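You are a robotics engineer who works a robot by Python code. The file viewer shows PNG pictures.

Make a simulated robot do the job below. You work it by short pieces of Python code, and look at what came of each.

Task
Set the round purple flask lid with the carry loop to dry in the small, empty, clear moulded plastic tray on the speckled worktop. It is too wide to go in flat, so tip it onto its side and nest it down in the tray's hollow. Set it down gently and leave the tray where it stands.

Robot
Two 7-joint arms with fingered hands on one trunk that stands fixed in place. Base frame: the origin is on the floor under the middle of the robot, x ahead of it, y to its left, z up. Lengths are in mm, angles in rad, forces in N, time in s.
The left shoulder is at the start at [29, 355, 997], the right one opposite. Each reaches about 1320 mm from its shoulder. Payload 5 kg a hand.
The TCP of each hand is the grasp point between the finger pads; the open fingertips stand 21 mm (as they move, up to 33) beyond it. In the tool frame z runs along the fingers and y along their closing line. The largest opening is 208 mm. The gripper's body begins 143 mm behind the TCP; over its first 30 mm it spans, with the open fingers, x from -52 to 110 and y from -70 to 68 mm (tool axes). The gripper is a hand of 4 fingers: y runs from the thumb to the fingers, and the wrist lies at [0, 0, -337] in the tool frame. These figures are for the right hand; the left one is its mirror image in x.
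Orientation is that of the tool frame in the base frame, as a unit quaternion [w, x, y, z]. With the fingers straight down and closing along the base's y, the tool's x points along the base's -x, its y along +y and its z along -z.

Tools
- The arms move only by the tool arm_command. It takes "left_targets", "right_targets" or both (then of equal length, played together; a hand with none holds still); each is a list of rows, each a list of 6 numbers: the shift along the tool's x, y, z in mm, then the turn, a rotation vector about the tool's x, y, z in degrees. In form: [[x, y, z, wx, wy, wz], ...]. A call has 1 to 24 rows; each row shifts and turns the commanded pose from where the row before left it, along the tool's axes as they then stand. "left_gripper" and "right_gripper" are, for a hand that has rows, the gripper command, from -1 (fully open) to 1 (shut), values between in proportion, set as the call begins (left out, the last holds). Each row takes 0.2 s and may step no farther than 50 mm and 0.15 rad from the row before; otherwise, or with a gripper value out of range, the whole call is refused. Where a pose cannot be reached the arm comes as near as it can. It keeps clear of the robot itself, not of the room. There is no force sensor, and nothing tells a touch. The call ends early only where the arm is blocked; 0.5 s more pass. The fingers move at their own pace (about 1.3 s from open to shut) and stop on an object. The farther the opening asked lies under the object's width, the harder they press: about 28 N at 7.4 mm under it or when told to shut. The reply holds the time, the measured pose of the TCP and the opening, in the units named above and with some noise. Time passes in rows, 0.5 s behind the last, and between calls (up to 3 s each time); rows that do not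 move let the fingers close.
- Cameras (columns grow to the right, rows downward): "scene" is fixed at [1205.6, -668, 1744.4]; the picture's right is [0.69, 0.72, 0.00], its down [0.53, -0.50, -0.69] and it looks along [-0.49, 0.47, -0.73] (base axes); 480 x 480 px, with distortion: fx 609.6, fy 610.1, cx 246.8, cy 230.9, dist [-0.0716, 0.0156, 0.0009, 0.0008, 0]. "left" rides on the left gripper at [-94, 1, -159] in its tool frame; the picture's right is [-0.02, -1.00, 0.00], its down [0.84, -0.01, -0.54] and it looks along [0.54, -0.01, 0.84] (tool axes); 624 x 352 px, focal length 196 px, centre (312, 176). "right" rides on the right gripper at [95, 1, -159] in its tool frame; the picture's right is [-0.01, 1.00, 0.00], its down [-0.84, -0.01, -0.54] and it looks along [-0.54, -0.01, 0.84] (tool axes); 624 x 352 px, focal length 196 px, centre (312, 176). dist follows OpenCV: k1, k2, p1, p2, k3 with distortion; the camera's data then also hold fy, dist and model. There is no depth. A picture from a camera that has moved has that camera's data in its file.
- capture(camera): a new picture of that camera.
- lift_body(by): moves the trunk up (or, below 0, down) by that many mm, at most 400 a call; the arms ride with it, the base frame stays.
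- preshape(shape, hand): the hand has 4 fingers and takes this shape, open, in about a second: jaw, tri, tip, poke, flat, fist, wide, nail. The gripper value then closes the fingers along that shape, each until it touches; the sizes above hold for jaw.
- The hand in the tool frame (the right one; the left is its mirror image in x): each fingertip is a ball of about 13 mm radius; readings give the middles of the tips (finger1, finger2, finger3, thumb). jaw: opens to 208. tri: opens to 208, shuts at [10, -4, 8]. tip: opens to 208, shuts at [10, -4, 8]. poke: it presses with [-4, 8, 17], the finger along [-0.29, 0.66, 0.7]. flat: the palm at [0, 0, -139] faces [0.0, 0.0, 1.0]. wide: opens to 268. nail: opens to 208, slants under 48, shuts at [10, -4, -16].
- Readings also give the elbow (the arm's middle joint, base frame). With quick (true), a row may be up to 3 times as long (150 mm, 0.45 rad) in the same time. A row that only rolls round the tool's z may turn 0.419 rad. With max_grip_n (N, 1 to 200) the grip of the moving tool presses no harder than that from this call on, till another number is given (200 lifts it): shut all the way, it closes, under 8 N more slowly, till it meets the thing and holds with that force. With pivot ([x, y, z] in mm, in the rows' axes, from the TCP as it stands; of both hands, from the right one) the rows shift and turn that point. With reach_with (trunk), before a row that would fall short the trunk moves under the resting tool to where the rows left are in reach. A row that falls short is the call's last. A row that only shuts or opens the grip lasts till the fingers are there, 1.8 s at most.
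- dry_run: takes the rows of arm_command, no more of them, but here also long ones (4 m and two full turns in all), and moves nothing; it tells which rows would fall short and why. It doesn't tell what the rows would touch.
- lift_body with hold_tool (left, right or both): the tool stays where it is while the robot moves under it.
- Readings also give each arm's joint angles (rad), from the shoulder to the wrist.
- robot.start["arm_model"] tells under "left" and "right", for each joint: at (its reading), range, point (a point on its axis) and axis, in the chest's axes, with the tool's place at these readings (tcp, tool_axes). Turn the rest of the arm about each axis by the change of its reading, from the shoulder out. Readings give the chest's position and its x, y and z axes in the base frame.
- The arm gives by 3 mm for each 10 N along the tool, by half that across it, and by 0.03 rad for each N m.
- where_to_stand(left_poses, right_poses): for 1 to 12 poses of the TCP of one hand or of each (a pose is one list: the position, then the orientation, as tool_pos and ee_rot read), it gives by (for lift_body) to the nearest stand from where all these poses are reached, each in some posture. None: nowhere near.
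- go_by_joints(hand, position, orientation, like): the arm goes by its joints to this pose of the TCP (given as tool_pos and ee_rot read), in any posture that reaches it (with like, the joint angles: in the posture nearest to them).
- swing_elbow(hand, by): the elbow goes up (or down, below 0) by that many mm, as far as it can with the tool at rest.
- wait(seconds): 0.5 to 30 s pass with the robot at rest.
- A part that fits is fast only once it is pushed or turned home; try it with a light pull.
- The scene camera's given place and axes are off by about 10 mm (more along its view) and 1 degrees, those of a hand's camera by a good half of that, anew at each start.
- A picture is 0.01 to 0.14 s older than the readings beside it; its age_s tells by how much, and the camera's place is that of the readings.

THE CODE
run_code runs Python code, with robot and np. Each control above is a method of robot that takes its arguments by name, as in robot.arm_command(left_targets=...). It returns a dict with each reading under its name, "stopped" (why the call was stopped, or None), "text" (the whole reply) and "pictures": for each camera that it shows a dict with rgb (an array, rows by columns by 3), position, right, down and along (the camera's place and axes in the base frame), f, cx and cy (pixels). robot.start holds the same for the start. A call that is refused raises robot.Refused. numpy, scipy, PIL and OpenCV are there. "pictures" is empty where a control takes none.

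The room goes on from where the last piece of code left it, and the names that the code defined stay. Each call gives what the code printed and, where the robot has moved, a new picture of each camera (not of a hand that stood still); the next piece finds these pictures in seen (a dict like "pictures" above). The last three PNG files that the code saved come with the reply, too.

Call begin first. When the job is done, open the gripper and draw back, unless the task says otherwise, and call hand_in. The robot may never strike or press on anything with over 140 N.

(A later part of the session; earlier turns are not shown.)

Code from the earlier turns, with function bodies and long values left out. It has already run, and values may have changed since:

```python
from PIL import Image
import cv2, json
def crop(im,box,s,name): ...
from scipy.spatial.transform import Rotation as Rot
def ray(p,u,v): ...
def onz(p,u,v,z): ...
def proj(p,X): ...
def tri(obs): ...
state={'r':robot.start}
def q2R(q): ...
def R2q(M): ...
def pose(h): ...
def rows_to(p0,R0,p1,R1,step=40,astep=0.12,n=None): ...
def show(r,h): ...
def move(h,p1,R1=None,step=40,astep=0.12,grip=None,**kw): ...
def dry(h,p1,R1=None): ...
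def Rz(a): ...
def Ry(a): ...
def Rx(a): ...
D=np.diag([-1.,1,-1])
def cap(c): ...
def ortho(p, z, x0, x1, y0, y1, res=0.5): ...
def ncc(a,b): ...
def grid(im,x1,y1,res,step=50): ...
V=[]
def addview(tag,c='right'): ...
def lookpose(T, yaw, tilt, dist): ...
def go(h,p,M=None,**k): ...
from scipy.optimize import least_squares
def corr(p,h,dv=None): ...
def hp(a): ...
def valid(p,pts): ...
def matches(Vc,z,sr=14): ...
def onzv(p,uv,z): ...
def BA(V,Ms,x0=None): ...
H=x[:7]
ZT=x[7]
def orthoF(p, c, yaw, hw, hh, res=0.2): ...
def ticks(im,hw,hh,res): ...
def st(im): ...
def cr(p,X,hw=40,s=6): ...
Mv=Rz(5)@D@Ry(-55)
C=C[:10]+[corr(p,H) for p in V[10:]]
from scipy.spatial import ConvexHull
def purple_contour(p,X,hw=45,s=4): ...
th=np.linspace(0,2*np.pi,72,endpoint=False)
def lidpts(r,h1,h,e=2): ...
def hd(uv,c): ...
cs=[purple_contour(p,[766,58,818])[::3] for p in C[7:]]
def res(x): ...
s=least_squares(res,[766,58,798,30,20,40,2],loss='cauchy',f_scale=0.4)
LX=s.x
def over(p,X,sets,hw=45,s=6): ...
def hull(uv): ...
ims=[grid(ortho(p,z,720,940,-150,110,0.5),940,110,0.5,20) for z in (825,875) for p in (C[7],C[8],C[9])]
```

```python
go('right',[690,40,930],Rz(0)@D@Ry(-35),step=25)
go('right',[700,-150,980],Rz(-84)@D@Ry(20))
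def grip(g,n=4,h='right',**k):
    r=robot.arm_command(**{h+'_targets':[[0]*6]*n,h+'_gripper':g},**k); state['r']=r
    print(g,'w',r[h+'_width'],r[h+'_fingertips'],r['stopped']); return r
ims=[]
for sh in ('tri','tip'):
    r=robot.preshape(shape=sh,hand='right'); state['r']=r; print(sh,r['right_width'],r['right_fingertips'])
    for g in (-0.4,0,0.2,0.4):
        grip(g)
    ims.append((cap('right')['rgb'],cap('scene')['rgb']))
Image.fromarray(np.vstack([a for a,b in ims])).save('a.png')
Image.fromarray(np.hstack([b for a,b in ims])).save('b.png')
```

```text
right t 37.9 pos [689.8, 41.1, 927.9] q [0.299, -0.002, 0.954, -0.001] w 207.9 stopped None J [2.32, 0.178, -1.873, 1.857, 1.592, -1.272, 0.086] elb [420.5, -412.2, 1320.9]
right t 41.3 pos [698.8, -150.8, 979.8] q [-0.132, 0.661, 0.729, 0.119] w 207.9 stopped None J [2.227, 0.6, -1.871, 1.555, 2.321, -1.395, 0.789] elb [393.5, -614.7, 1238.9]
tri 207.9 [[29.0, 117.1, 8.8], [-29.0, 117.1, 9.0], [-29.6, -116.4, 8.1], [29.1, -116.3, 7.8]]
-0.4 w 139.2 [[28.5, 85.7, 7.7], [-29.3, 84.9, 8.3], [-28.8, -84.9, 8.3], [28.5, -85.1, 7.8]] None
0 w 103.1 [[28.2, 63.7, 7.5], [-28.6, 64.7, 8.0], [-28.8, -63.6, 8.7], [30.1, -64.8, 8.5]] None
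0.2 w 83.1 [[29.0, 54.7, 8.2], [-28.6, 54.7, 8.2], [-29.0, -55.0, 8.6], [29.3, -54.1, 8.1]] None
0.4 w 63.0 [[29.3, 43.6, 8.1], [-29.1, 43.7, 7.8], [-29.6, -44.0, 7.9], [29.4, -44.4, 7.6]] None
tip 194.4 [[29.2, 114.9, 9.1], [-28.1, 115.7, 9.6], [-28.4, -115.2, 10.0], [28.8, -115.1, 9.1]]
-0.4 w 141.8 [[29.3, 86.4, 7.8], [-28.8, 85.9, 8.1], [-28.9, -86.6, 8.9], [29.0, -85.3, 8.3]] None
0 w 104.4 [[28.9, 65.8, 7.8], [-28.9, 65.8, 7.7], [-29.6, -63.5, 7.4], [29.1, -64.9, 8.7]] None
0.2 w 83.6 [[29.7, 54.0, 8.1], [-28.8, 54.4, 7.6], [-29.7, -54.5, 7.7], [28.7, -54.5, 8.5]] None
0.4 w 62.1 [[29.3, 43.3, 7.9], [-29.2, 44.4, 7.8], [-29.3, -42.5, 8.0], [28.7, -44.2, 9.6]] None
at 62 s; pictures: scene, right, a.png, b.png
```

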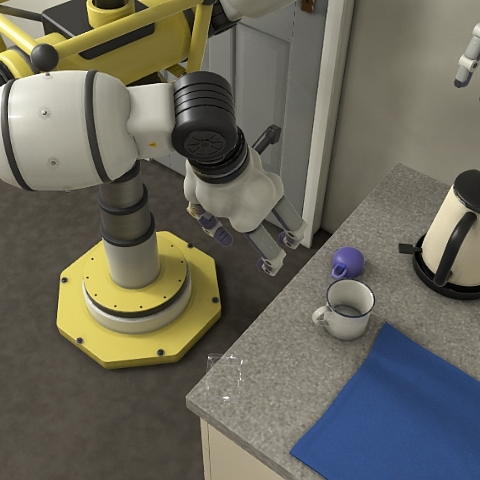

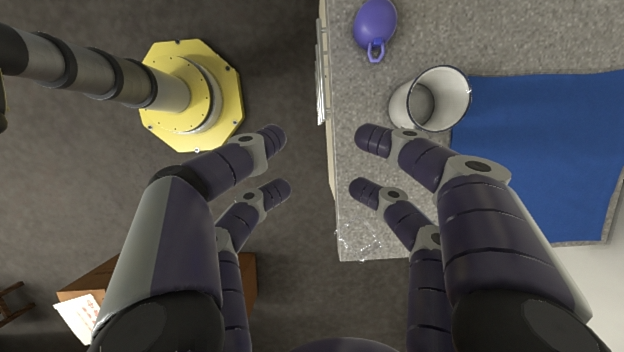

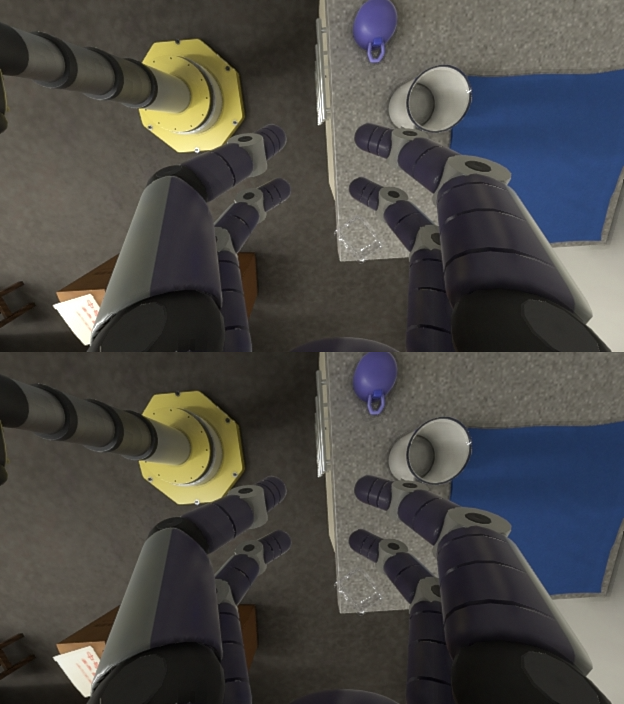

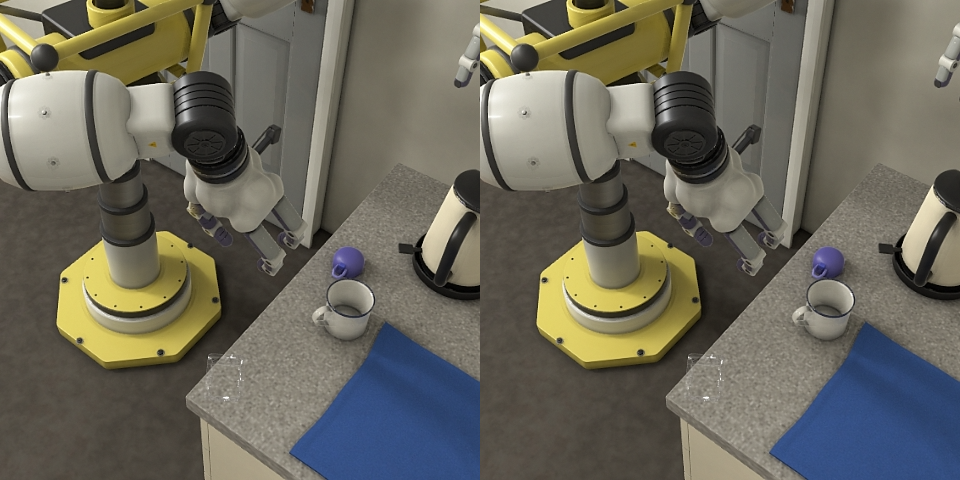

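```python
AM=robot.start['arm_model']['right']
at=np.array(AM['at']);rng=np.array(AM['range']);PT=np.array(AM['point']);AX=np.array(AM['axis']);AX/=np.linalg.norm(AX,axis=1)[:,None]
cp=np.array(state['r']['chest position']);CA=np.array(state['r']['chest axes']).T
TA=np.array(AM['tool_axes']).T
def FK(q):
    M=np.eye(3);t=np.zeros(3);pts=[]
    for i in range(7):
        pts.append(cp+CA@(M@PT[i]+t))
        Ri=Rot.from_rotvec(AX[i]*(q[i]-at[i])).as_matrix(); t=M@(PT[i]-Ri@PT[i])+t; M=M@Ri
    return cp+CA@(M@np.array(AM['tcp'])+t),CA@M@TA,np.array(pts)
p,M,pts=FK(state['r']['right_joint angles']); print(p,pose('right')[0],M,pose('right')[1],pts[3],state['r']['right_elbow'])
def IK(p,M,q0,w=0.5):
    def f(q):
        a,B,_=FK(q); return np.r_[a-p,300*Rot.from_matrix(B.T@M).as_rotvec(),w*(q-q0)]
    s=least_squares(f,np.clip(q0,rng[:,0]+.01,rng[:,1]-.01),bounds=(rng[:,0],rng[:,1])); return s.x,np.linalg.norm(s.fun[:6])
rs=np.random.RandomState(0)
for nm,p,M in [('place camup',[795,-318,867],Rz(223.5)@D@Ry(90)),('place camdown',[795,-318,867],Rz(43.5)@D@Ry(-90)),('pick camup',[789,24,822],Rz(118)@D)]:
    print(nm); sol=[]
    for k in range(30):
        q,e=IK(np.array(p),M,rs.uniform(rng[:,0],rng[:,1]))
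        if e<1: sol.append(np.r_[q,FK(q)[2][3]])
    sol=np.array(sol); print(sol[np.argsort(sol[:,-1])])
```

```text
[ 699.39 -150.49  980.46] [ 698.6 -150.4  980. ] [[-0.1   0.99 -0.04]
 [ 0.93  0.1   0.34]
 [ 0.35 -0.   -0.94]] [[-0.1   0.99 -0.03]
 [ 0.93  0.1   0.34]
 [ 0.35  0.   -0.94]] [ 395.58 -612.27 1242.23] [396.0, -611.6, 1242.8]
place camup
[[   0.38    0.16    0.31    2.06    1.23   -1.25    0.93  231.14 -448.53
   534.73]
 [   0.42    0.05    0.39    2.06    1.18   -1.37    0.88  251.65 -394.91
   536.4 ]
 [   0.47   -0.05    0.47    2.06   -2.02    1.47   -2.31  271.88 -346.54
   545.07]
 [   0.33    0.33    0.2     2.06   -1.83    1.06   -2.15  203.91 -529.47
   547.34]
 [   0.3     0.51    0.09    2.06   -1.76    0.87   -2.1   181.88 -608.5
   578.14]
 [   0.37    0.99   -0.29    2.06    1.59   -0.36    1.11  157.65 -774.27
   732.21]
 [   0.41    1.06   -0.38    2.06   -1.49    0.29   -2.04  158.69 -791.98
   763.43]
 [   0.47    1.12   -0.48    2.06    1.72   -0.21    1.07  160.71 -805.47
   792.19]
 [   0.48    1.12   -0.49    2.06   -1.42    0.21   -2.08  160.92 -806.5
   794.64]
 [   0.67    1.23   -0.75    2.06   -1.02    0.08   -2.41  167.87 -826.02
   852.63]
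 [   0.77    1.26   -0.88    2.06   -0.4     0.05   -3.    171.18 -830.86
   873.5 ]
 [   0.77    1.26   -0.88    2.06   -0.4     0.05   -3.    171.19 -830.86
   873.51]
 [   0.82    1.27   -0.94    2.06    0.12    0.04    2.78  172.88 -832.74
   883.3 ]
 [   0.84    1.27   -0.96    2.06   -2.86   -0.04   -0.52  173.46 -833.3
   886.46]
 [   0.85    1.27   -0.97    2.06    0.35    0.05    2.55  173.68 -833.52
   887.74]
 [   0.89    1.28   -1.03    2.06   -2.5    -0.05   -0.88  175.01 -834.66
   894.84]
 [   1.08    1.31   -1.24    2.06    1.16    0.1     1.78  180.17 -837.74
   920.56]
 [   1.08    1.31   -1.24    2.06    1.16    0.1     1.78  180.25 -837.77
   920.95]
 [   1.35    1.32   -1.55    2.06    1.36    0.17    1.61  187.7  -839.29
   953.55]
 [  -1.15    1.89    0.84    2.06    1.55    0.38    1.53  212.97 -829.79
  1041.92]
 [  -1.15    1.89    0.84    2.06   -1.59   -0.38   -1.62  212.99 -829.78
  1041.92]
 [   2.09   -0.31    2.43    2.06   -0.68   -2.01   -0.92  478.89 -223.93
  1200.35]
 [   2.09   -0.31    2.43    2.06    2.46    2.01    2.23  478.87 -223.97
  1200.43]
 [   2.19   -0.18    2.57    2.06    2.32    1.89    2.09  467.9  -284.67
  1248.3 ]
 [   2.19   -0.18    2.57    2.06    2.32    1.89    2.09  467.9  -284.67
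  1248.3 ]
 [   2.19   -0.18    2.57    2.06    2.32    1.89    2.09  467.9  -284.67
  1248.3 ]
 [   2.19   -0.18    2.57    2.06    2.32    1.89    2.09  467.9  -284.67
  1248.3 ]
 [  -0.71    2.57   -0.05    2.06   -1.28   -1.14   -1.47  345.75 -634.1
  1283.77]]
place camdown
[[   0.3     0.56    0.06    2.06    1.4    -0.83   -2.09  177.57 -626.52
   588.05]
 [   0.3     0.74   -0.06    2.06    1.47   -0.64   -2.05  164.11 -695.4
   638.25]
 [   0.74   -0.4     0.84    2.06   -2.3     1.87    0.57  358.01 -181.46
   643.96]
 [   0.74   -0.4     0.84    2.06   -2.3     1.87    0.57  358.02 -181.46
   643.96]
 [   0.3     0.76   -0.08    2.06   -1.66    0.61    1.1   162.61 -705.49
   647.59]
 [   0.3     0.77   -0.08    2.06   -1.66    0.61    1.1   162.53 -706.11
   648.18]
 [   0.75    1.25   -0.86    2.06   -0.53    0.05    0.27  170.67 -830.23
   870.49]
 [   0.89    1.28   -1.02    2.06    0.62    0.05   -0.86  174.86 -834.55
   894.1 ]
 [   0.94    1.29   -1.08    2.06    0.84    0.06   -1.07  176.22 -835.58
   901.22]
 [   1.01    1.3    -1.17    2.06   -2.09   -0.08    1.87  178.46 -836.93
   912.38]
 [   1.29    1.32   -1.48    2.06   -1.81   -0.16    1.63  186.06 -839.19
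   946.72]
 [   1.42    1.32   -1.63    2.06    1.39    0.19   -1.55  189.84 -839.25
   962.23]
 [   1.48    1.32   -1.69    2.06   -1.73   -0.21    1.58  191.52 -839.09
   968.76]
 [   2.17    1.18   -2.53    2.06   -1.54   -0.48    1.53  227.79 -817.7
  1083.74]
 [  -0.75    2.21    0.23    2.06    1.72    0.77   -1.57  276.04 -758.31
  1189.58]
 [   2.09   -0.31    2.43    2.06    2.46    2.01   -0.92  478.86 -223.97
  1200.44]
 [   2.09   -0.31    2.43    2.06    2.46    2.01   -0.92  478.86 -223.97
  1200.44]
 [   2.09   -0.31    2.43    2.06    2.46    2.01   -0.92  478.86 -223.98
  1200.44]
 [  -0.73    2.26    0.18    2.06    1.74    0.82   -1.55  286.2  -742.76
  1207.24]
 [   2.19   -0.18    2.57    2.06    2.32    1.89   -1.05  467.89 -284.66
  1248.31]
 [  -0.71    2.55   -0.04    2.06   -1.29   -1.12    1.67  341.78 -642.26
  1280.08]
 [  -0.71    2.57   -0.05    2.06    1.86    1.14   -1.47  345.72 -634.1
  1283.81]]
pick camup
[[   1.52    0.01   -1.04    1.14    1.25   -2.01   -2.59  539.54 -329.54
   970.97]
 [   1.52    0.01   -1.04    1.14   -1.89    2.01    0.55  539.55 -329.59
   971.02]
 [   1.75    0.09   -1.46    1.14   -1.49    1.75    0.58  534.53 -364.13
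  1073.87]
 [   1.85    0.09   -1.62    1.14    1.8    -1.65   -2.58  526.26 -365.48
  1115.31]
 [   2.17   -0.02   -2.21    1.14   -0.77    1.32    0.38  471.56 -313.58
  1248.33]
 [   2.33   -0.19   -2.57    1.14   -0.33    1.19    0.16  423.65 -239.74
  1299.34]]
at 62 s; pictures: none, as the robot has not moved
```

```python
grip(-1)
go('right',[650,-300,1050],Rz(-90)@D@Ry(-25)); robot.wait(seconds=0.5); A1=corr(cap('right'),H)
go('right',[600,-420,1050],Rz(-125)@D@Ry(-25)); robot.wait(seconds=0.5); A2=corr(cap('right'),H)
Image.fromarray(np.vstack([A1['rgb'],A2['rgb']])).resize((1248,1408),Image.BICUBIC).save('a.png')
```

```text
-1 w 207.1 [[28.4, 116.1, 7.9], [-29.0, 116.7, 8.7], [-28.8, -117.3, 7.7], [29.0, -117.6, 9.5]] None
right t 66.3 pos [651.2, -298.7, 1051.5] q [0.153, 0.69, 0.69, -0.155] w 207.1 stopped None J [2.485, 0.394, -2.08, 1.569, 2.098, -1.871, 0.906] elb [353.3, -521.8, 1354.7]
right t 68.4 pos [600.3, -421.2, 1050.0] q [0.099, 0.868, 0.448, -0.191] w 207.1 stopped None J [2.548, 0.557, -2.241, 1.571, 2.225, -1.962, 1.326] elb [310.8, -601.0, 1344.1]
at 69 s; pictures: scene, right, a.png
```

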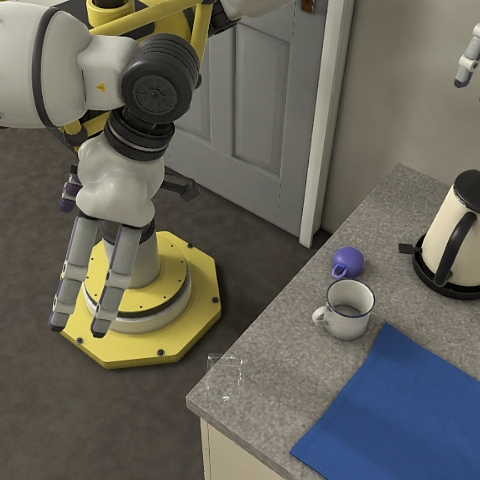

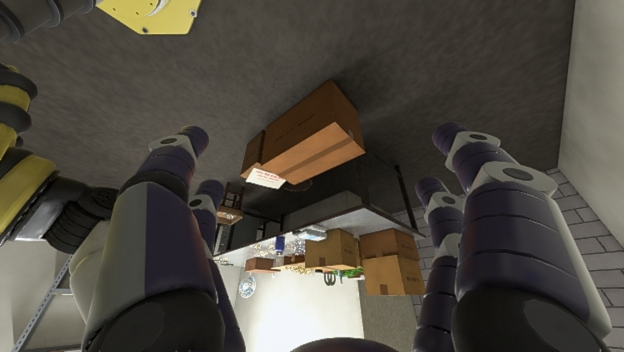

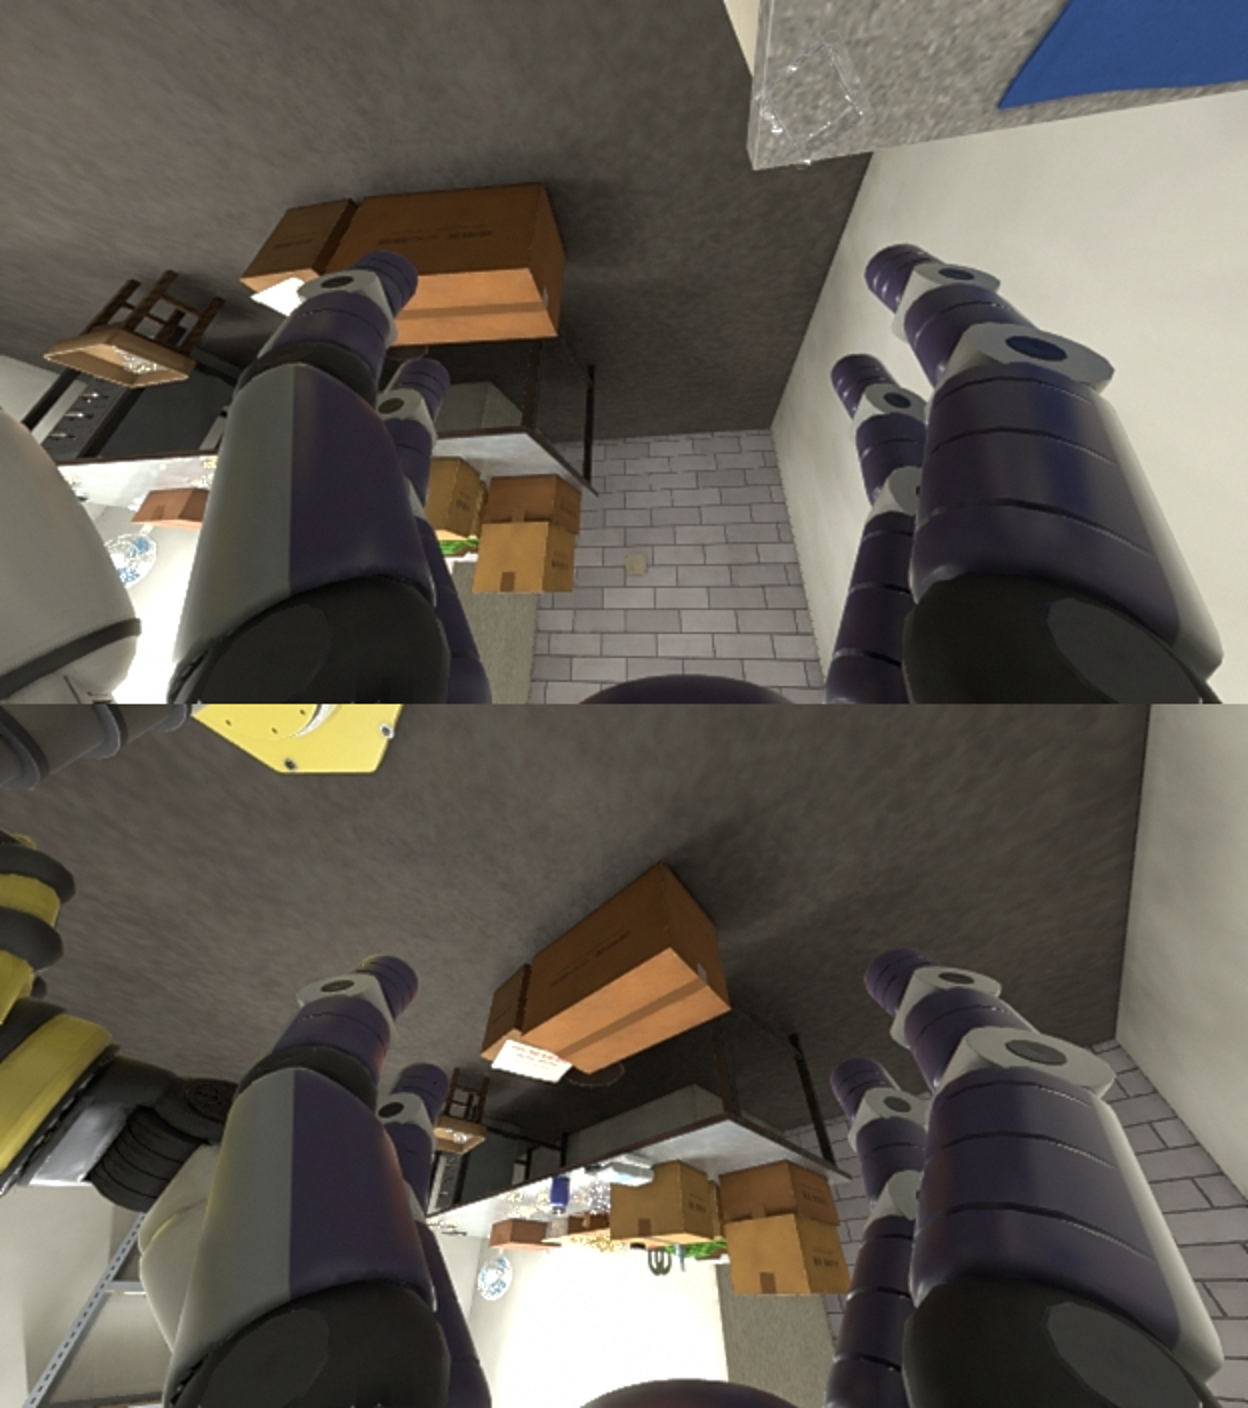

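```python
def t2(a,b): return tri([(A1,a[0]/2,a[1]/2),(A2,b[0]/2,(b[1]-704)/2)])
print('box foot',t2((545,184),(662,864)))
print('box top near',t2((529,268),(669,949)))
print('box top far',t2((557,336),(730,1009)))
print('table corner',t2((527,430),(727,1116)))
print('box2 top',t2((242,281),(482,1055)))
```

```text
box foot (array([ 378.15, -938.27,   16.12]), [7.4, 7.4])
box top near (array([ 377.05, -927.65,  397.05]), [4.9, 4.9])
box top far (array([  408.27, -1233.51,   411.53]), [2.2, 2.2])
table corner (array([  356.03, -1207.06,   753.34]), [2.3, 2.3])
box2 top (array([ -520.96, -1024.36,   336.56]), [0.2, 0.2])
at 69 s; pictures: none, as the robot has not moved
```

```python
cp0=cp.copy()
Mpick=Rz(118)@D; Mplace=Rz(223.7)@D@Ry(90)
qn=np.array(state['r']['right_joint angles'])
def path(q0,q1,n=6):
    for s in np.linspace(0,1,n+1):
        p,M,pts=FK(q0+(q1-q0)*s); print('   ',p.round(),'z',M[:,2],'x',M[:,0],'elb',pts[3].round())
for dz in (0,150):
    cp=cp0+[0,0,dz]; print('dz',dz)
    qp,e=IK(np.array([789,24,822.]),Mpick,np.array([2.0,0.05,-1.9,1.2,-1.0,1.45,0.45])); print('pick',qp,e,FK(qp)[2][3])
    qa,e=IK(np.array([700,-300,1000.]),Rz(170)@D,np.array([2.1,0.6,-1.8,1.5,-1.2,1.7,-0.8])); print('A',qa,e,FK(qa)[2][3])
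    qb,e=IK(np.array([780,-330,960.]),Mplace,np.array([2.0,1.2,-2.2,2.0,-1.5,-0.4,-1.6])); print('B',qb,e,FK(qb)[2][3])
    qc,e=IK(np.array([795,-318,867.]),Mplace,qb); print('place',qc,e,FK(qc)[2][3])
    path(qa,qb)
cp=cp0
```

```text
dz 0
pick [ 2.03  0.05 -1.94  1.14 -1.04  1.46  0.49] 6.759651012688261e-05 [ 500.74 -348.07 1193.04]
A [ 2.22  0.65 -1.78  1.54 -1.09  1.76 -0.51] 0.00033273381745269607 [ 384.04 -635.01 1234.2 ]
B [ 2.15  1.34 -2.25  2.11 -1.7  -0.2  -1.42] 0.0029552472269057353 [ 167.98 -843.92 1050.14]
place [ 1.98  1.25 -2.28  2.05 -1.61 -0.37 -1.6 ] 0.001190753914986621 [ 212.23 -830.31 1039.38]
    [ 700. -300. 1000.] z [ 0. -0. -1.] x [ 0.98 -0.17 -0.  ] elb [ 384. -635. 1234.]
    [ 767. -309.  950.] z [ 0.21  0.15 -0.97] x [ 0.98 -0.09  0.2 ] elb [ 360. -682. 1208.]
    [ 820. -319.  919.] z [ 0.4   0.28 -0.87] x [ 0.91 -0.01  0.42] elb [ 330. -725. 1179.]
    [ 851. -326.  905.] z [ 0.57  0.41 -0.72] x [0.77 0.06 0.64] elb [ 296. -764. 1148.]
    [ 856. -329.  908.] z [ 0.68  0.53 -0.51] x [0.56 0.09 0.83] elb [ 257. -797. 1116.]
    [ 832. -329.  927.] z [ 0.73  0.63 -0.27] x [0.29 0.07 0.95] elb [ 214. -823. 1083.]
    [ 780. -330.  960.] z [0.72 0.69 0.  ] x [0. 0. 1.] elb [ 168. -844. 1050.]
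dz 150
pick [ 1.9   0.05 -2.02  1.21 -1.13  1.29  0.54] 0.0003306263726945322 [ 523.97 -348.97 1274.65]
A [ 2.08  0.71 -1.84  1.71 -1.21  1.57 -0.45] 0.0006273728559991604 [ 397.63 -661.99 1322.72]
B [ 1.9   1.26 -2.32  2.04 -1.67 -0.46 -1.6 ] 0.0005379109237439669 [ 212.09 -831.61 1173.13]
place [ 1.72  1.14 -2.33  1.92 -1.65 -0.63 -1.67] 0.0004649083575436903 [ 270.19 -805.97 1147.44]
    [ 700. -300. 1000.] z [ 0. -0. -1.] x [ 0.98 -0.17 -0.  ] elb [ 398. -662. 1323.]
    [ 756. -289.  945.] z [ 0.17  0.19 -0.97] x [ 0.99 -0.05  0.16] elb [ 377. -698. 1296.]
    [ 800. -283.  912.] z [ 0.34  0.36 -0.87] x [0.92 0.05 0.38] elb [ 352. -732. 1269.]
    [ 827. -282.  899.] z [ 0.49  0.5  -0.71] x [0.79 0.1  0.61] elb [ 323. -762. 1243.]
    [ 834. -289.  904.] z [ 0.61  0.61 -0.51] x [0.57 0.11 0.81] elb [ 289. -789. 1218.]
    [ 818. -304.  926.] z [ 0.69  0.68 -0.27] x [0.3  0.07 0.95] elb [ 252. -812. 1195.]
    [ 780. -330.  960.] z [0.72 0.69 0.  ] x [0. 0. 1.] elb [ 212. -832. 1173.]
at 69 s; pictures: none, as the robot has not moved
```

```python
r=robot.lift_body(by=150,hold_tool='left'); state['r']=r; print(r['text'])
cp=np.array(r['chest position']);CA=np.array(r['chest axes']).T
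qn=np.array(r['right_joint angles'])
qa,e=IK(np.array([700,-300,1080.]),Rz(170)@D,np.array([2.1,0.6,-1.8,1.5,-1.2,1.7,-0.8])); print(qa,e)
path(qn,qa,8)
```

```text
t: 71.8
left_tool_pos: [849.6, 370.8, 1181.8]
left_ee_rot: [0.002, 0.084, 0.996, 0.0]
left_width: 207.9
left_shape: jaw
left_fingertips: [[-29.1, 117.0, 7.8], [29.8, 116.8, 8.6], [29.3, -116.5, 8.2], [-28.9, -116.1, 7.6]]
left_joint angles: [2.224, 0.41, -2.11, 0.937, -0.96, 1.733, -1.323]
left_elbow: [415.3, 527.0, 1420.1]
right_tool_pos: [599.7, -422.3, 1198.8]
right_ee_rot: [0.103, 0.866, 0.451, -0.191]
right_width: 207.1
right_shape: tip
right_fingertips: [[28.4, 116.1, 7.9], [-29.0, 116.7, 8.7], [-28.8, -117.3, 7.7], [29.0, -117.6, 9.5]]
right_joint angles: [2.454, 0.576, -2.152, 1.546, 2.176, -2.014, 1.349]
right_elbow: [319.9, -608.4, 1477.1]
trunk travel left (down, up): [-525.0, 96.0]
chest position: [1.1, 0.0, 1143.5]
chest axes: [[1.0, 0.0, -0.0029], [0.0, 1.0, 0.0], [0.0029, 0.0, 1.0]]
[ 2.13  0.67 -1.82  1.61 -1.14  1.67 -0.5 ] 0.0004183338508886443
    [ 600. -422. 1199.] z [-0.24 -0.35 -0.91] x [ 0.52  0.74 -0.42] elb [ 320. -607. 1473.]
    [ 802. -403. 1193.] z [ 0.35 -0.3  -0.89] x [ 0.36  0.92 -0.17] elb [ 330. -612. 1459.]
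    [ 962. -341. 1289.] z [ 0.81 -0.12 -0.57] x [-0.01  0.97 -0.22] elb [ 340. -616. 1446.]
    [1015. -225. 1413.] z [ 0.96  0.22 -0.17] x [-0.27  0.77 -0.57] elb [ 349. -621. 1431.]
    [ 957.  -88. 1476.] z [0.78 0.62 0.05] x [-0.2   0.33 -0.92] elb [ 357. -626. 1417.]
    [ 841.    7. 1426.] z [ 0.43  0.9  -0.06] x [ 0.18 -0.15 -0.97] elb [ 365. -631. 1402.]
    [ 741.    3. 1289.] z [ 0.13  0.89 -0.44] x [ 0.61 -0.42 -0.67] elb [ 372. -635. 1387.]
    [ 698. -112. 1145.] z [-0.    0.55 -0.84] x [ 0.89 -0.38 -0.25] elb [ 378. -640. 1372.]
    [ 700. -300. 1080.] z [ 0. -0. -1.] x [ 0.98 -0.17 -0.  ] elb [ 384. -645. 1357.]
at 72 s; pictures: scene, right
```

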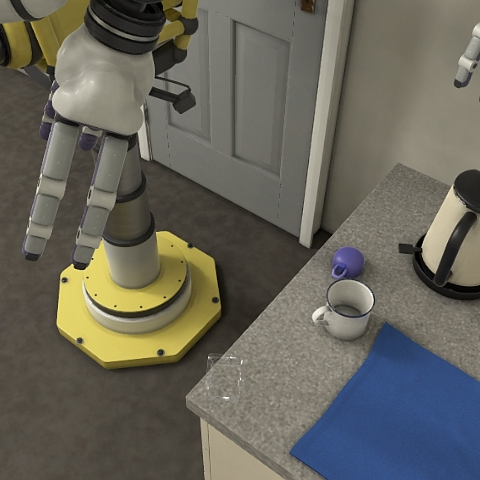

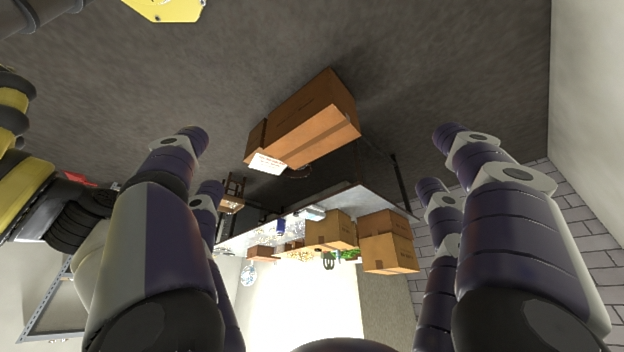

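```python
PB=np.array([740,-370,1060.])
qb1,e=IK(PB,Mplace,np.array([2.2,1.2,-2.3,2.0,1.5,0.4,1.55])); print(qb1,e)
path(qn,qb1,8)
qb,e=IK(PB,Mplace,qb1+[0,0,0,0,-np.pi,-2*qb1[5],-np.pi]); print(qb,e)
path(qb1,qb,6)
print(); path(qb,qa,6)
```

```text
[ 2.29  1.41 -2.54  2.13  1.19  0.29  1.89] 0.003439537591356478
    [ 600. -422. 1199.] z [-0.24 -0.35 -0.91] x [ 0.52  0.74 -0.42] elb [ 320. -607. 1473.]
    [ 669. -442. 1125.] z [-0.04 -0.23 -0.97] x [ 0.65  0.74 -0.2 ] elb [ 308. -653. 1444.]
    [ 733. -457. 1067.] z [ 0.17 -0.11 -0.98] x [0.7  0.71 0.04] elb [ 293. -695. 1412.]
    [ 786. -464. 1025.] z [ 0.37  0.02 -0.93] x [0.68 0.67 0.28] elb [ 273. -733. 1377.]
    [ 823. -459. 1001.] z [ 0.54  0.16 -0.83] x [0.61 0.61 0.51] elb [ 249. -768. 1341.]
    [ 839. -445.  993.] z [ 0.67  0.31 -0.68] x [0.48 0.52 0.71] elb [ 221. -797. 1303.]
    [ 832. -421. 1001.] z [ 0.75  0.46 -0.48] x [0.32 0.38 0.86] elb [ 190. -822. 1265.]
    [ 798. -395. 1024.] z [ 0.77  0.59 -0.25] x [0.16 0.21 0.96] elb [ 156. -841. 1226.]
    [ 740. -370. 1060.] z [0.72 0.69 0.  ] x [-0.  0.  1.] elb [ 118. -855. 1188.]
[ 2.29  1.41 -2.54  2.13 -1.95 -0.29 -1.25] 5.809042847704445e-06
    [ 740. -370. 1060.] z [0.72 0.69 0.  ] x [-0.  0.  1.] elb [ 118. -855. 1188.]
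    [ 725. -360. 1011.] z [ 0.68  0.72 -0.14] x [-0.57  0.64  0.51] elb [ 118. -855. 1188.]
    [ 731. -376.  976.] z [ 0.7   0.67 -0.25] x [-0.69  0.54 -0.47] elb [ 118. -855. 1188.]
    [ 751. -401.  969.] z [ 0.76  0.6  -0.27] x [-0.2  -0.18 -0.96] elb [ 118. -855. 1188.]
    [ 768. -415.  993.] z [ 0.81  0.56 -0.2 ] x [ 0.42 -0.78 -0.47] elb [ 118. -855. 1188.]
    [ 767. -404. 1032.] z [ 0.8   0.59 -0.08] x [ 0.54 -0.66  0.51] elb [ 118. -855. 1188.]
    [ 740. -370. 1060.] z [0.72 0.69 0.  ] x [0. 0. 1.] elb [ 118. -855. 1188.]

    [ 740. -370. 1060.] z [0.72 0.69 0.  ] x [0. 0. 1.] elb [ 118. -855. 1188.]
    [ 808. -387. 1030.] z [ 0.77  0.58 -0.27] x [0.28 0.07 0.96] elb [ 167. -838. 1228.]
    [ 846. -396. 1013.] z [ 0.73  0.45 -0.51] x [0.54 0.07 0.84] elb [ 215. -812. 1264.]
    [ 851. -390. 1009.] z [ 0.63  0.33 -0.71] x [0.74 0.02 0.67] elb [ 262. -780. 1295.]
    [ 825. -368. 1017.] z [ 0.46  0.22 -0.86] x [ 0.89 -0.06  0.46] elb [ 306. -740. 1321.]
    [ 772. -335. 1040.] z [ 0.24  0.11 -0.96] x [ 0.97 -0.12  0.23] elb [ 347. -695. 1342.]
    [ 700. -300. 1080.] z [ 0. -0. -1.] x [ 0.98 -0.17 -0.  ] elb [ 384. -645. 1357.]
at 72 s; pictures: none, as the robot has not moved
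```

```python
def gj(p,M,like):
    r=robot.go_by_joints(hand='right',position=list(map(float,p)),orientation=list(map(float,R2q(M))),like=list(map(float,like))); state['r']=r; show(r,'right')
    if r['stopped']: raise Exception(r['text'])
    return r
gj(PB,Mplace,qb1)
gj(PB,Mplace,qb)
```

```text
right t 76.6 pos [739.6, -371.1, 1059.6] q [-0.263, 0.656, 0.263, 0.657] w 207.1 stopped None J [2.129, 1.435, -2.361, 2.126, 1.138, 0.26, 1.925] elb [111.3, -857.4, 1173.3]
right t 82.8 pos [739.5, -371.6, 1059.7] q [-0.262, 0.656, 0.262, 0.657] w 207.1 stopped None J [2.211, 1.424, -2.45, 2.126, -1.967, -0.272, -1.243] elb [115.7, -858.4, 1181.3]
at 83 s; pictures: scene, right
```

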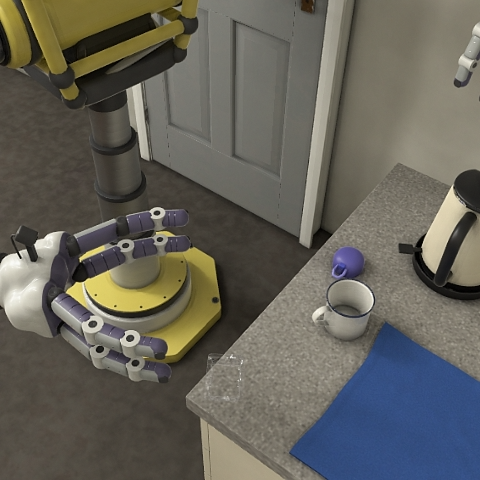

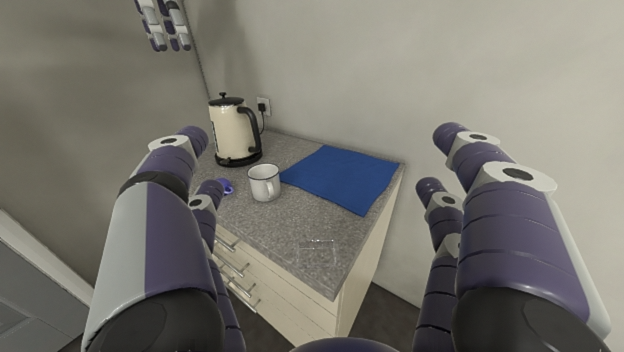

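```python
TY=-46.3
U=np.array([np.cos(np.radians(TY)),np.sin(np.radians(TY)),0]);W=np.array([-U[1],U[0],0]);Z=np.array([0,0,1.])
TC=np.array([800.7,-310.6,0])
go('right',TC-8*W+950*Z,Mplace,step=25); robot.wait(seconds=0.5); addview('pl1')
go('right',TC-8*W+875*Z,Mplace,step=15); robot.wait(seconds=0.5); addview('pl2')
def rect(hu,hv,z,c=None):
    c=TC if c is None else c
    return np.array([c+a*hu*U+b*hv*W+z*Z for a,b in((-1,-1),(1,-1),(1,1),(-1,1))])
def traysets(p): return [(proj(p,rect(38,26,ZT+20.5)),(255,255,0)),(proj(p,rect(35,23,ZT+1)),(0,255,255)),(proj(p,rect(45,33,ZT+20.5)),(255,0,0))]
ims=[]
for p in V[-2:]:
    p=corr(p,H); ims.append(np.hstack([over(p,TC+810*Z,[],50,8),over(p,TC+810*Z,traysets(p),50,8)]))
Image.fromarray(np.vstack(ims)).save('a.png')
```

```text
right t 84.5 pos [796.5, -314.5, 949.4] q [-0.266, 0.653, 0.264, 0.658] w 207.1 stopped None J [1.726, 1.21, -2.182, 1.981, -1.667, -0.457, -1.614] elb [226.1, -820.3, 1155.8]
right t 86.4 pos [793.3, -315.9, 876.0] q [-0.263, 0.657, 0.264, 0.655] w 207.1 stopped None J [1.553, 1.176, -2.124, 1.916, -1.719, -0.531, -1.637] elb [243.3, -812.5, 1122.3]
at 87 s; pictures: scene, right, a.png
```

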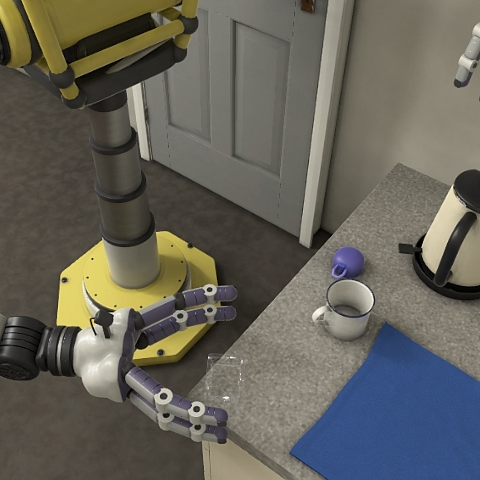

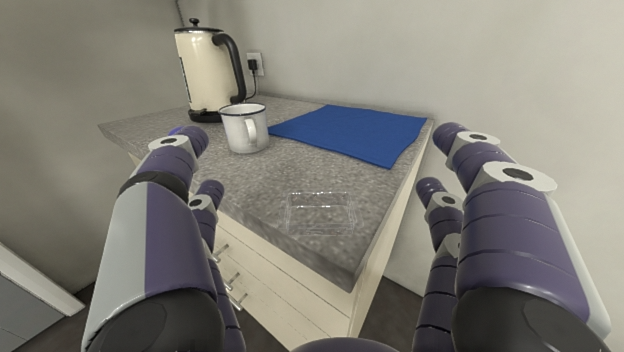

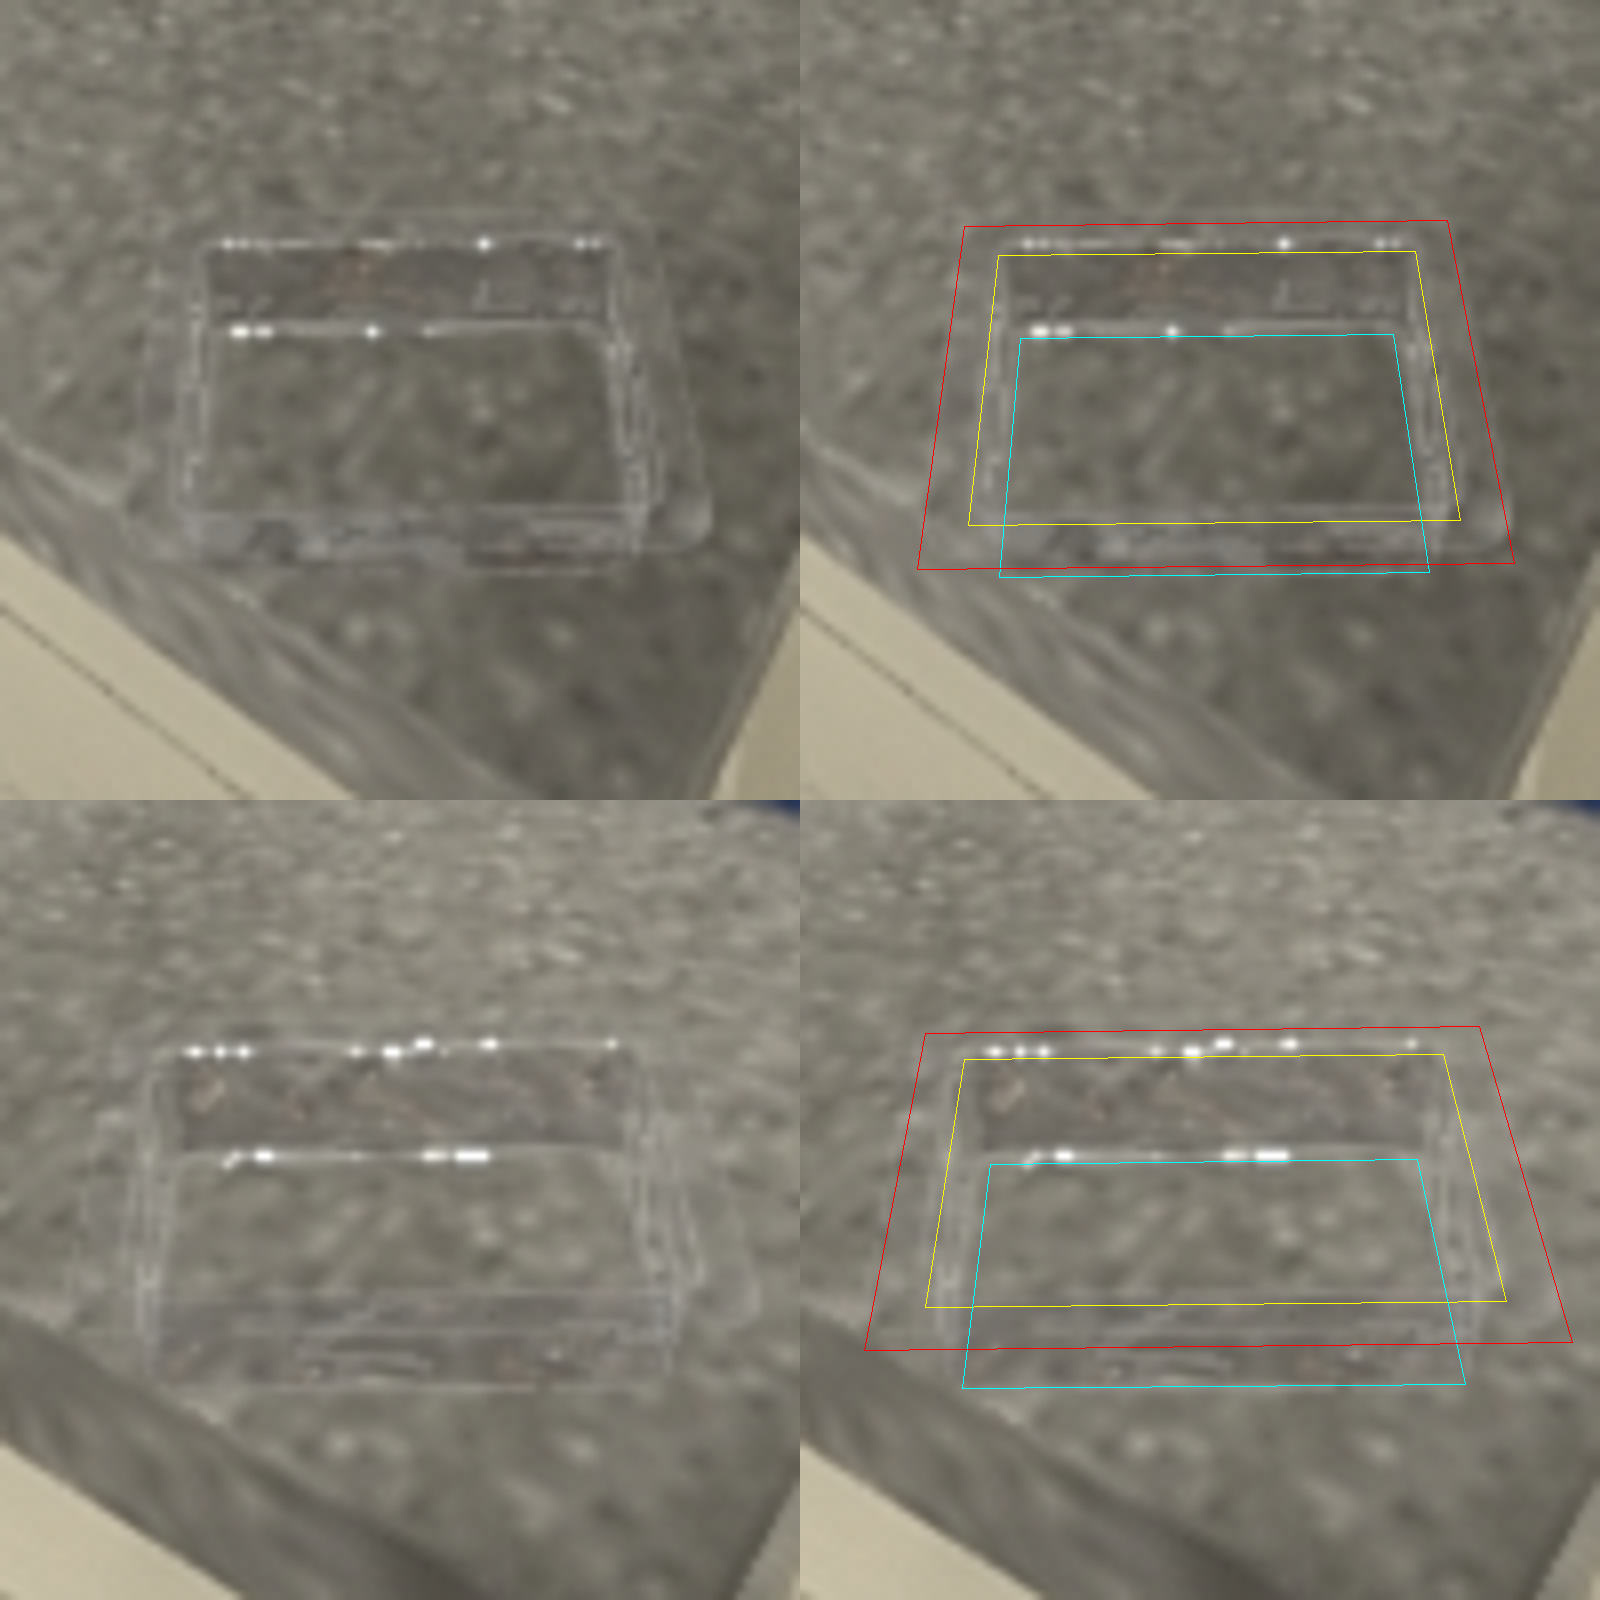

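```python
C=[corr(p,H) for p in V]
Ms=matches(C,ZT,6); x,C=BA(V,Ms); H=x[:7]; ZT=x[7]
print([(p['tag'],int((Ms[:,:2]==i).sum())) for i,p in enumerate(V)])
print(x[8:].reshape(-1,6)*[57.3,57.3,57.3,1,1,1])
s=least_squares(lambda x:np.concatenate([hd(proj(p,lidpts(*x[3:])+x[:3]),c) for p,c in zip(C[7:12],cs)]),LX,loss='cauchy',f_scale=0.4); LX=s.x; print(LX)
ims=[ticks(st(orthoF(p,TC+(ZT+21)*Z,TY,55,45,0.2)),55,45,0.2) for p in [C[i] for i in (2,3,4,5,12,13)]]
Image.fromarray(np.vstack([np.hstack(ims[:3]),np.hstack(ims[3:])])).save('a.png')
go('right',TC-8*W+960*Z,Mplace,step=25)
go('right',PB,Mplace)
gj([700,-300,1080.],Rz(170)@D,qa)
```

```text
h rot deg [-0.31  0.04  0.01] t [-8.05 -1.18 -3.36] f 0.0015837789852658588 z 798.7180081963836 rms 0.24855720797186795 1035 sd [0.04 0.05 0.05] [0.26 0.24 0.54 0.   0.33]
[('R1', 179), ('R2', 126), ('(40, 10, 260)', 184), ('(0, 32, 260)', 113), ('(-50, 10, 260)', 145), ('(-90, 10, 260)', 164), ('(-130, 10, 260)', 174), ('mid', 212), ('lid1', 211), ('lid2', 51), ('lid3', 54), ('lid4', 101), ('pl1', 188), ('pl2', 168)]
[[ 0.06  0.14  0.05  0.46  0.38 -0.05]
 [ 0.01 -0.09 -0.04 -0.12 -0.19  0.44]
 [-0.06 -0.02  0.07 -0.18 -0.13 -0.39]
 [-0.09 -0.02 -0.05 -0.06 -0.48  0.42]
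 [ 0.    0.07  0.06 -0.5   0.14  0.1 ]
 [ 0.05 -0.02  0.    0.08  0.33 -0.23]
 [-0.09 -0.01 -0.05  0.05 -0.51  0.44]
 [ 0.08 -0.06  0.04  0.32  0.34 -0.26]
 [-0.09 -0.01  0.06 -0.48 -0.4   0.2 ]
 [-0.07 -0.03  0.01  0.02 -0.29  0.14]
 [ 0.18  0.02 -0.18 -0.39  0.4   0.32]
 [-0.   -0.03  0.06  0.55  0.13 -0.38]
 [-0.05 -0.    0.07 -0.14  0.19 -0.58]
 [-0.03 -0.04 -0.02  0.4   0.08 -0.18]]
[771.98  55.7  798.97  31.43  21.13  37.2    1.99]
right t 88.1 pos [795.5, -316.2, 959.5] q [-0.262, 0.66, 0.265, 0.652] w 207.1 stopped None J [1.642, 1.243, -2.051, 1.991, -1.696, -0.375, -1.599] elb [218.1, -827.8, 1150.2]
right t 89.3 pos [738.9, -371.6, 1059.9] q [-0.261, 0.659, 0.26, 0.655] w 207.1 stopped None J [1.84, 1.466, -2.051, 2.133, -2.08, -0.209, -1.157] elb [108.1, -859.0, 1157.2]
right t 93.3 pos [699.9, -299.4, 1080.5] q [0.0, 0.996, -0.086, 0.003] w 207.1 stopped None J [2.14, 0.674, -1.836, 1.614, -1.138, 1.651, -0.497] elb [381.6, -646.6, 1362.6]
at 93 s; pictures: scene, right, a.png
```

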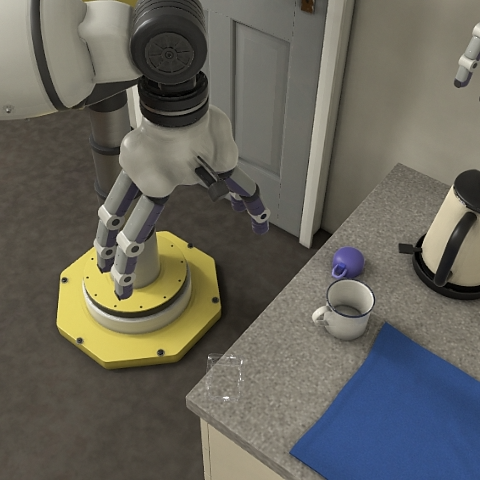

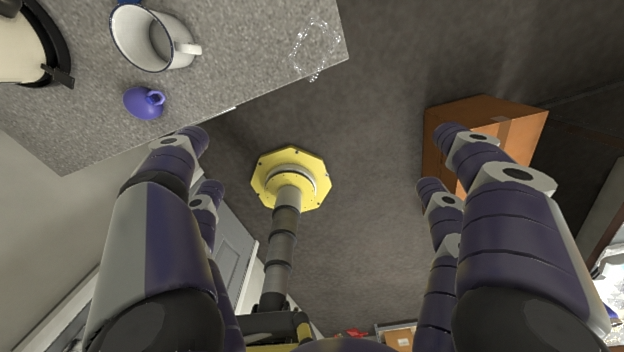

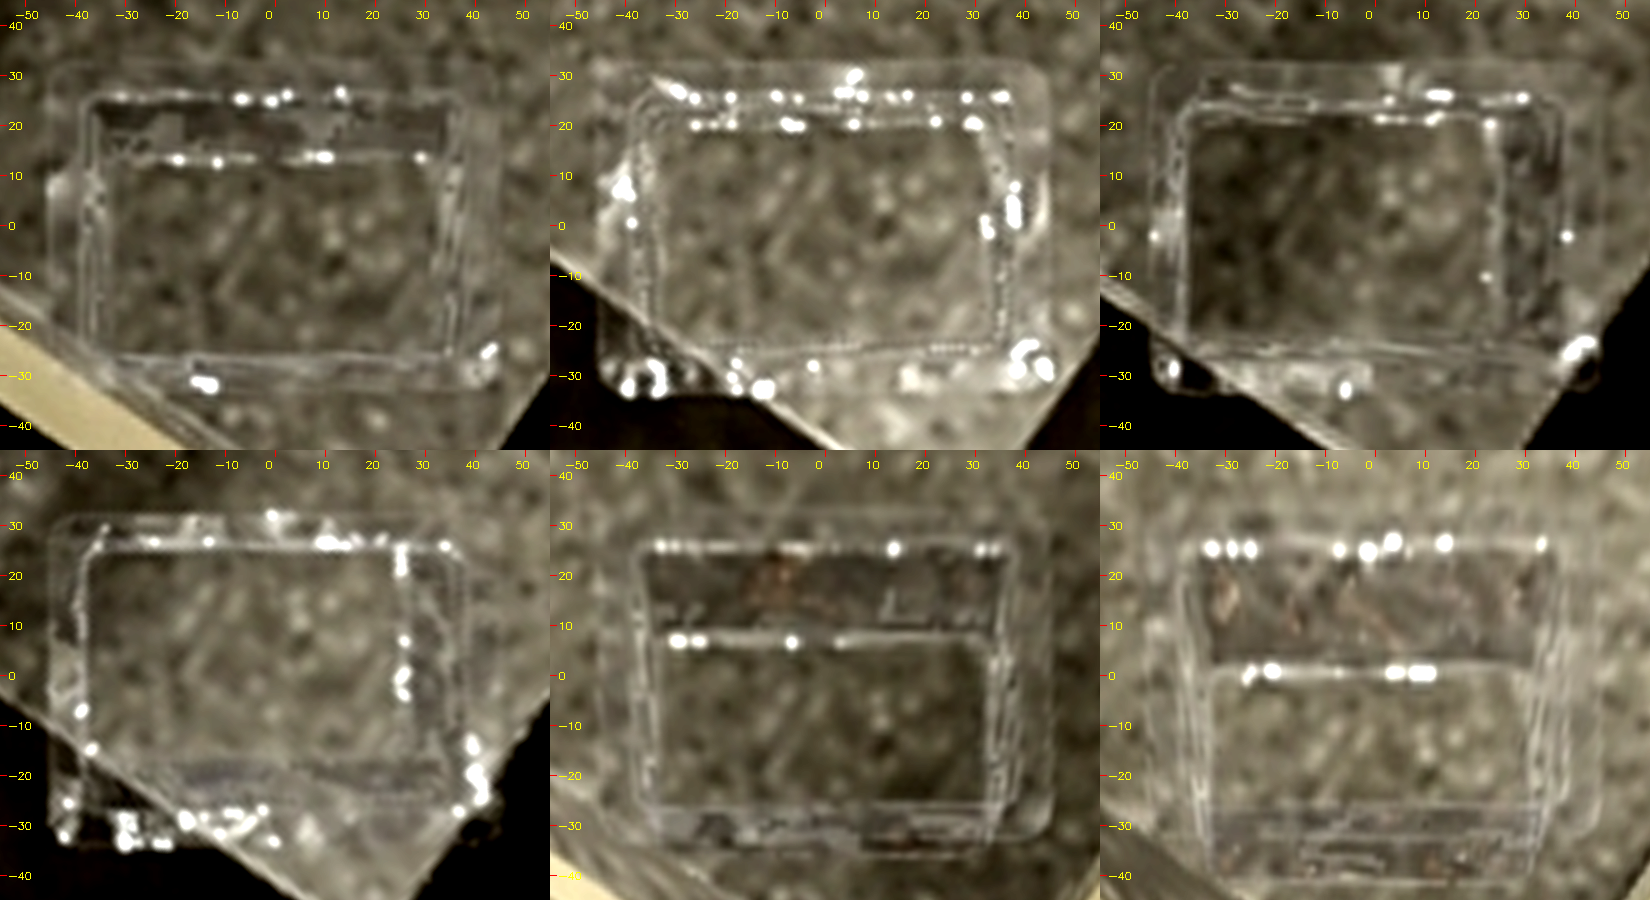

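```python
r=robot.preshape(shape='jaw',hand='right'); state['r']=r
grip(1-2*82/208,8)
E=Mpick[:,0]; LC=np.array([LX[0],LX[1],0])
PK=LC+36*E
go('right',[730,-100,1060],Mpick)
go('right',PK+[0,0,1030],Mpick); robot.wait(seconds=0.5); p=corr(addview('hov'),H)
Image.fromarray(p['rgb']).resize((1248,704),Image.BICUBIC).save('a.png')
Image.fromarray(np.vstack([V[7]['rgb'],V[10]['rgb']])).resize((1248,1408),Image.BICUBIC).save('b.png')
```

```text
0.21153846153846156 w 80.0 [[29.1, 52.9, 7.7], [-29.3, 53.0, 8.1], [-29.0, -53.5, 7.9], [28.5, -51.7, 8.7]] None
right t 100.1 pos [730.0, -100.5, 1059.2] q [0.007, 0.855, -0.518, -0.001] w 80.1 stopped None J [2.124, 0.305, -1.899, 1.4, -1.031, 1.546, 0.515] elb [450.6, -471.7, 1396.0]
right t 101.3 pos [789.2, 24.6, 1031.6] q [-0.003, 0.858, -0.514, -0.006] w 80.3 stopped None J [2.018, 0.037, -1.883, 1.047, -1.033, 1.557, 0.445] elb [486.5, -339.7, 1355.7]
at 102 s; pictures: scene, right, a.png, b.png
```

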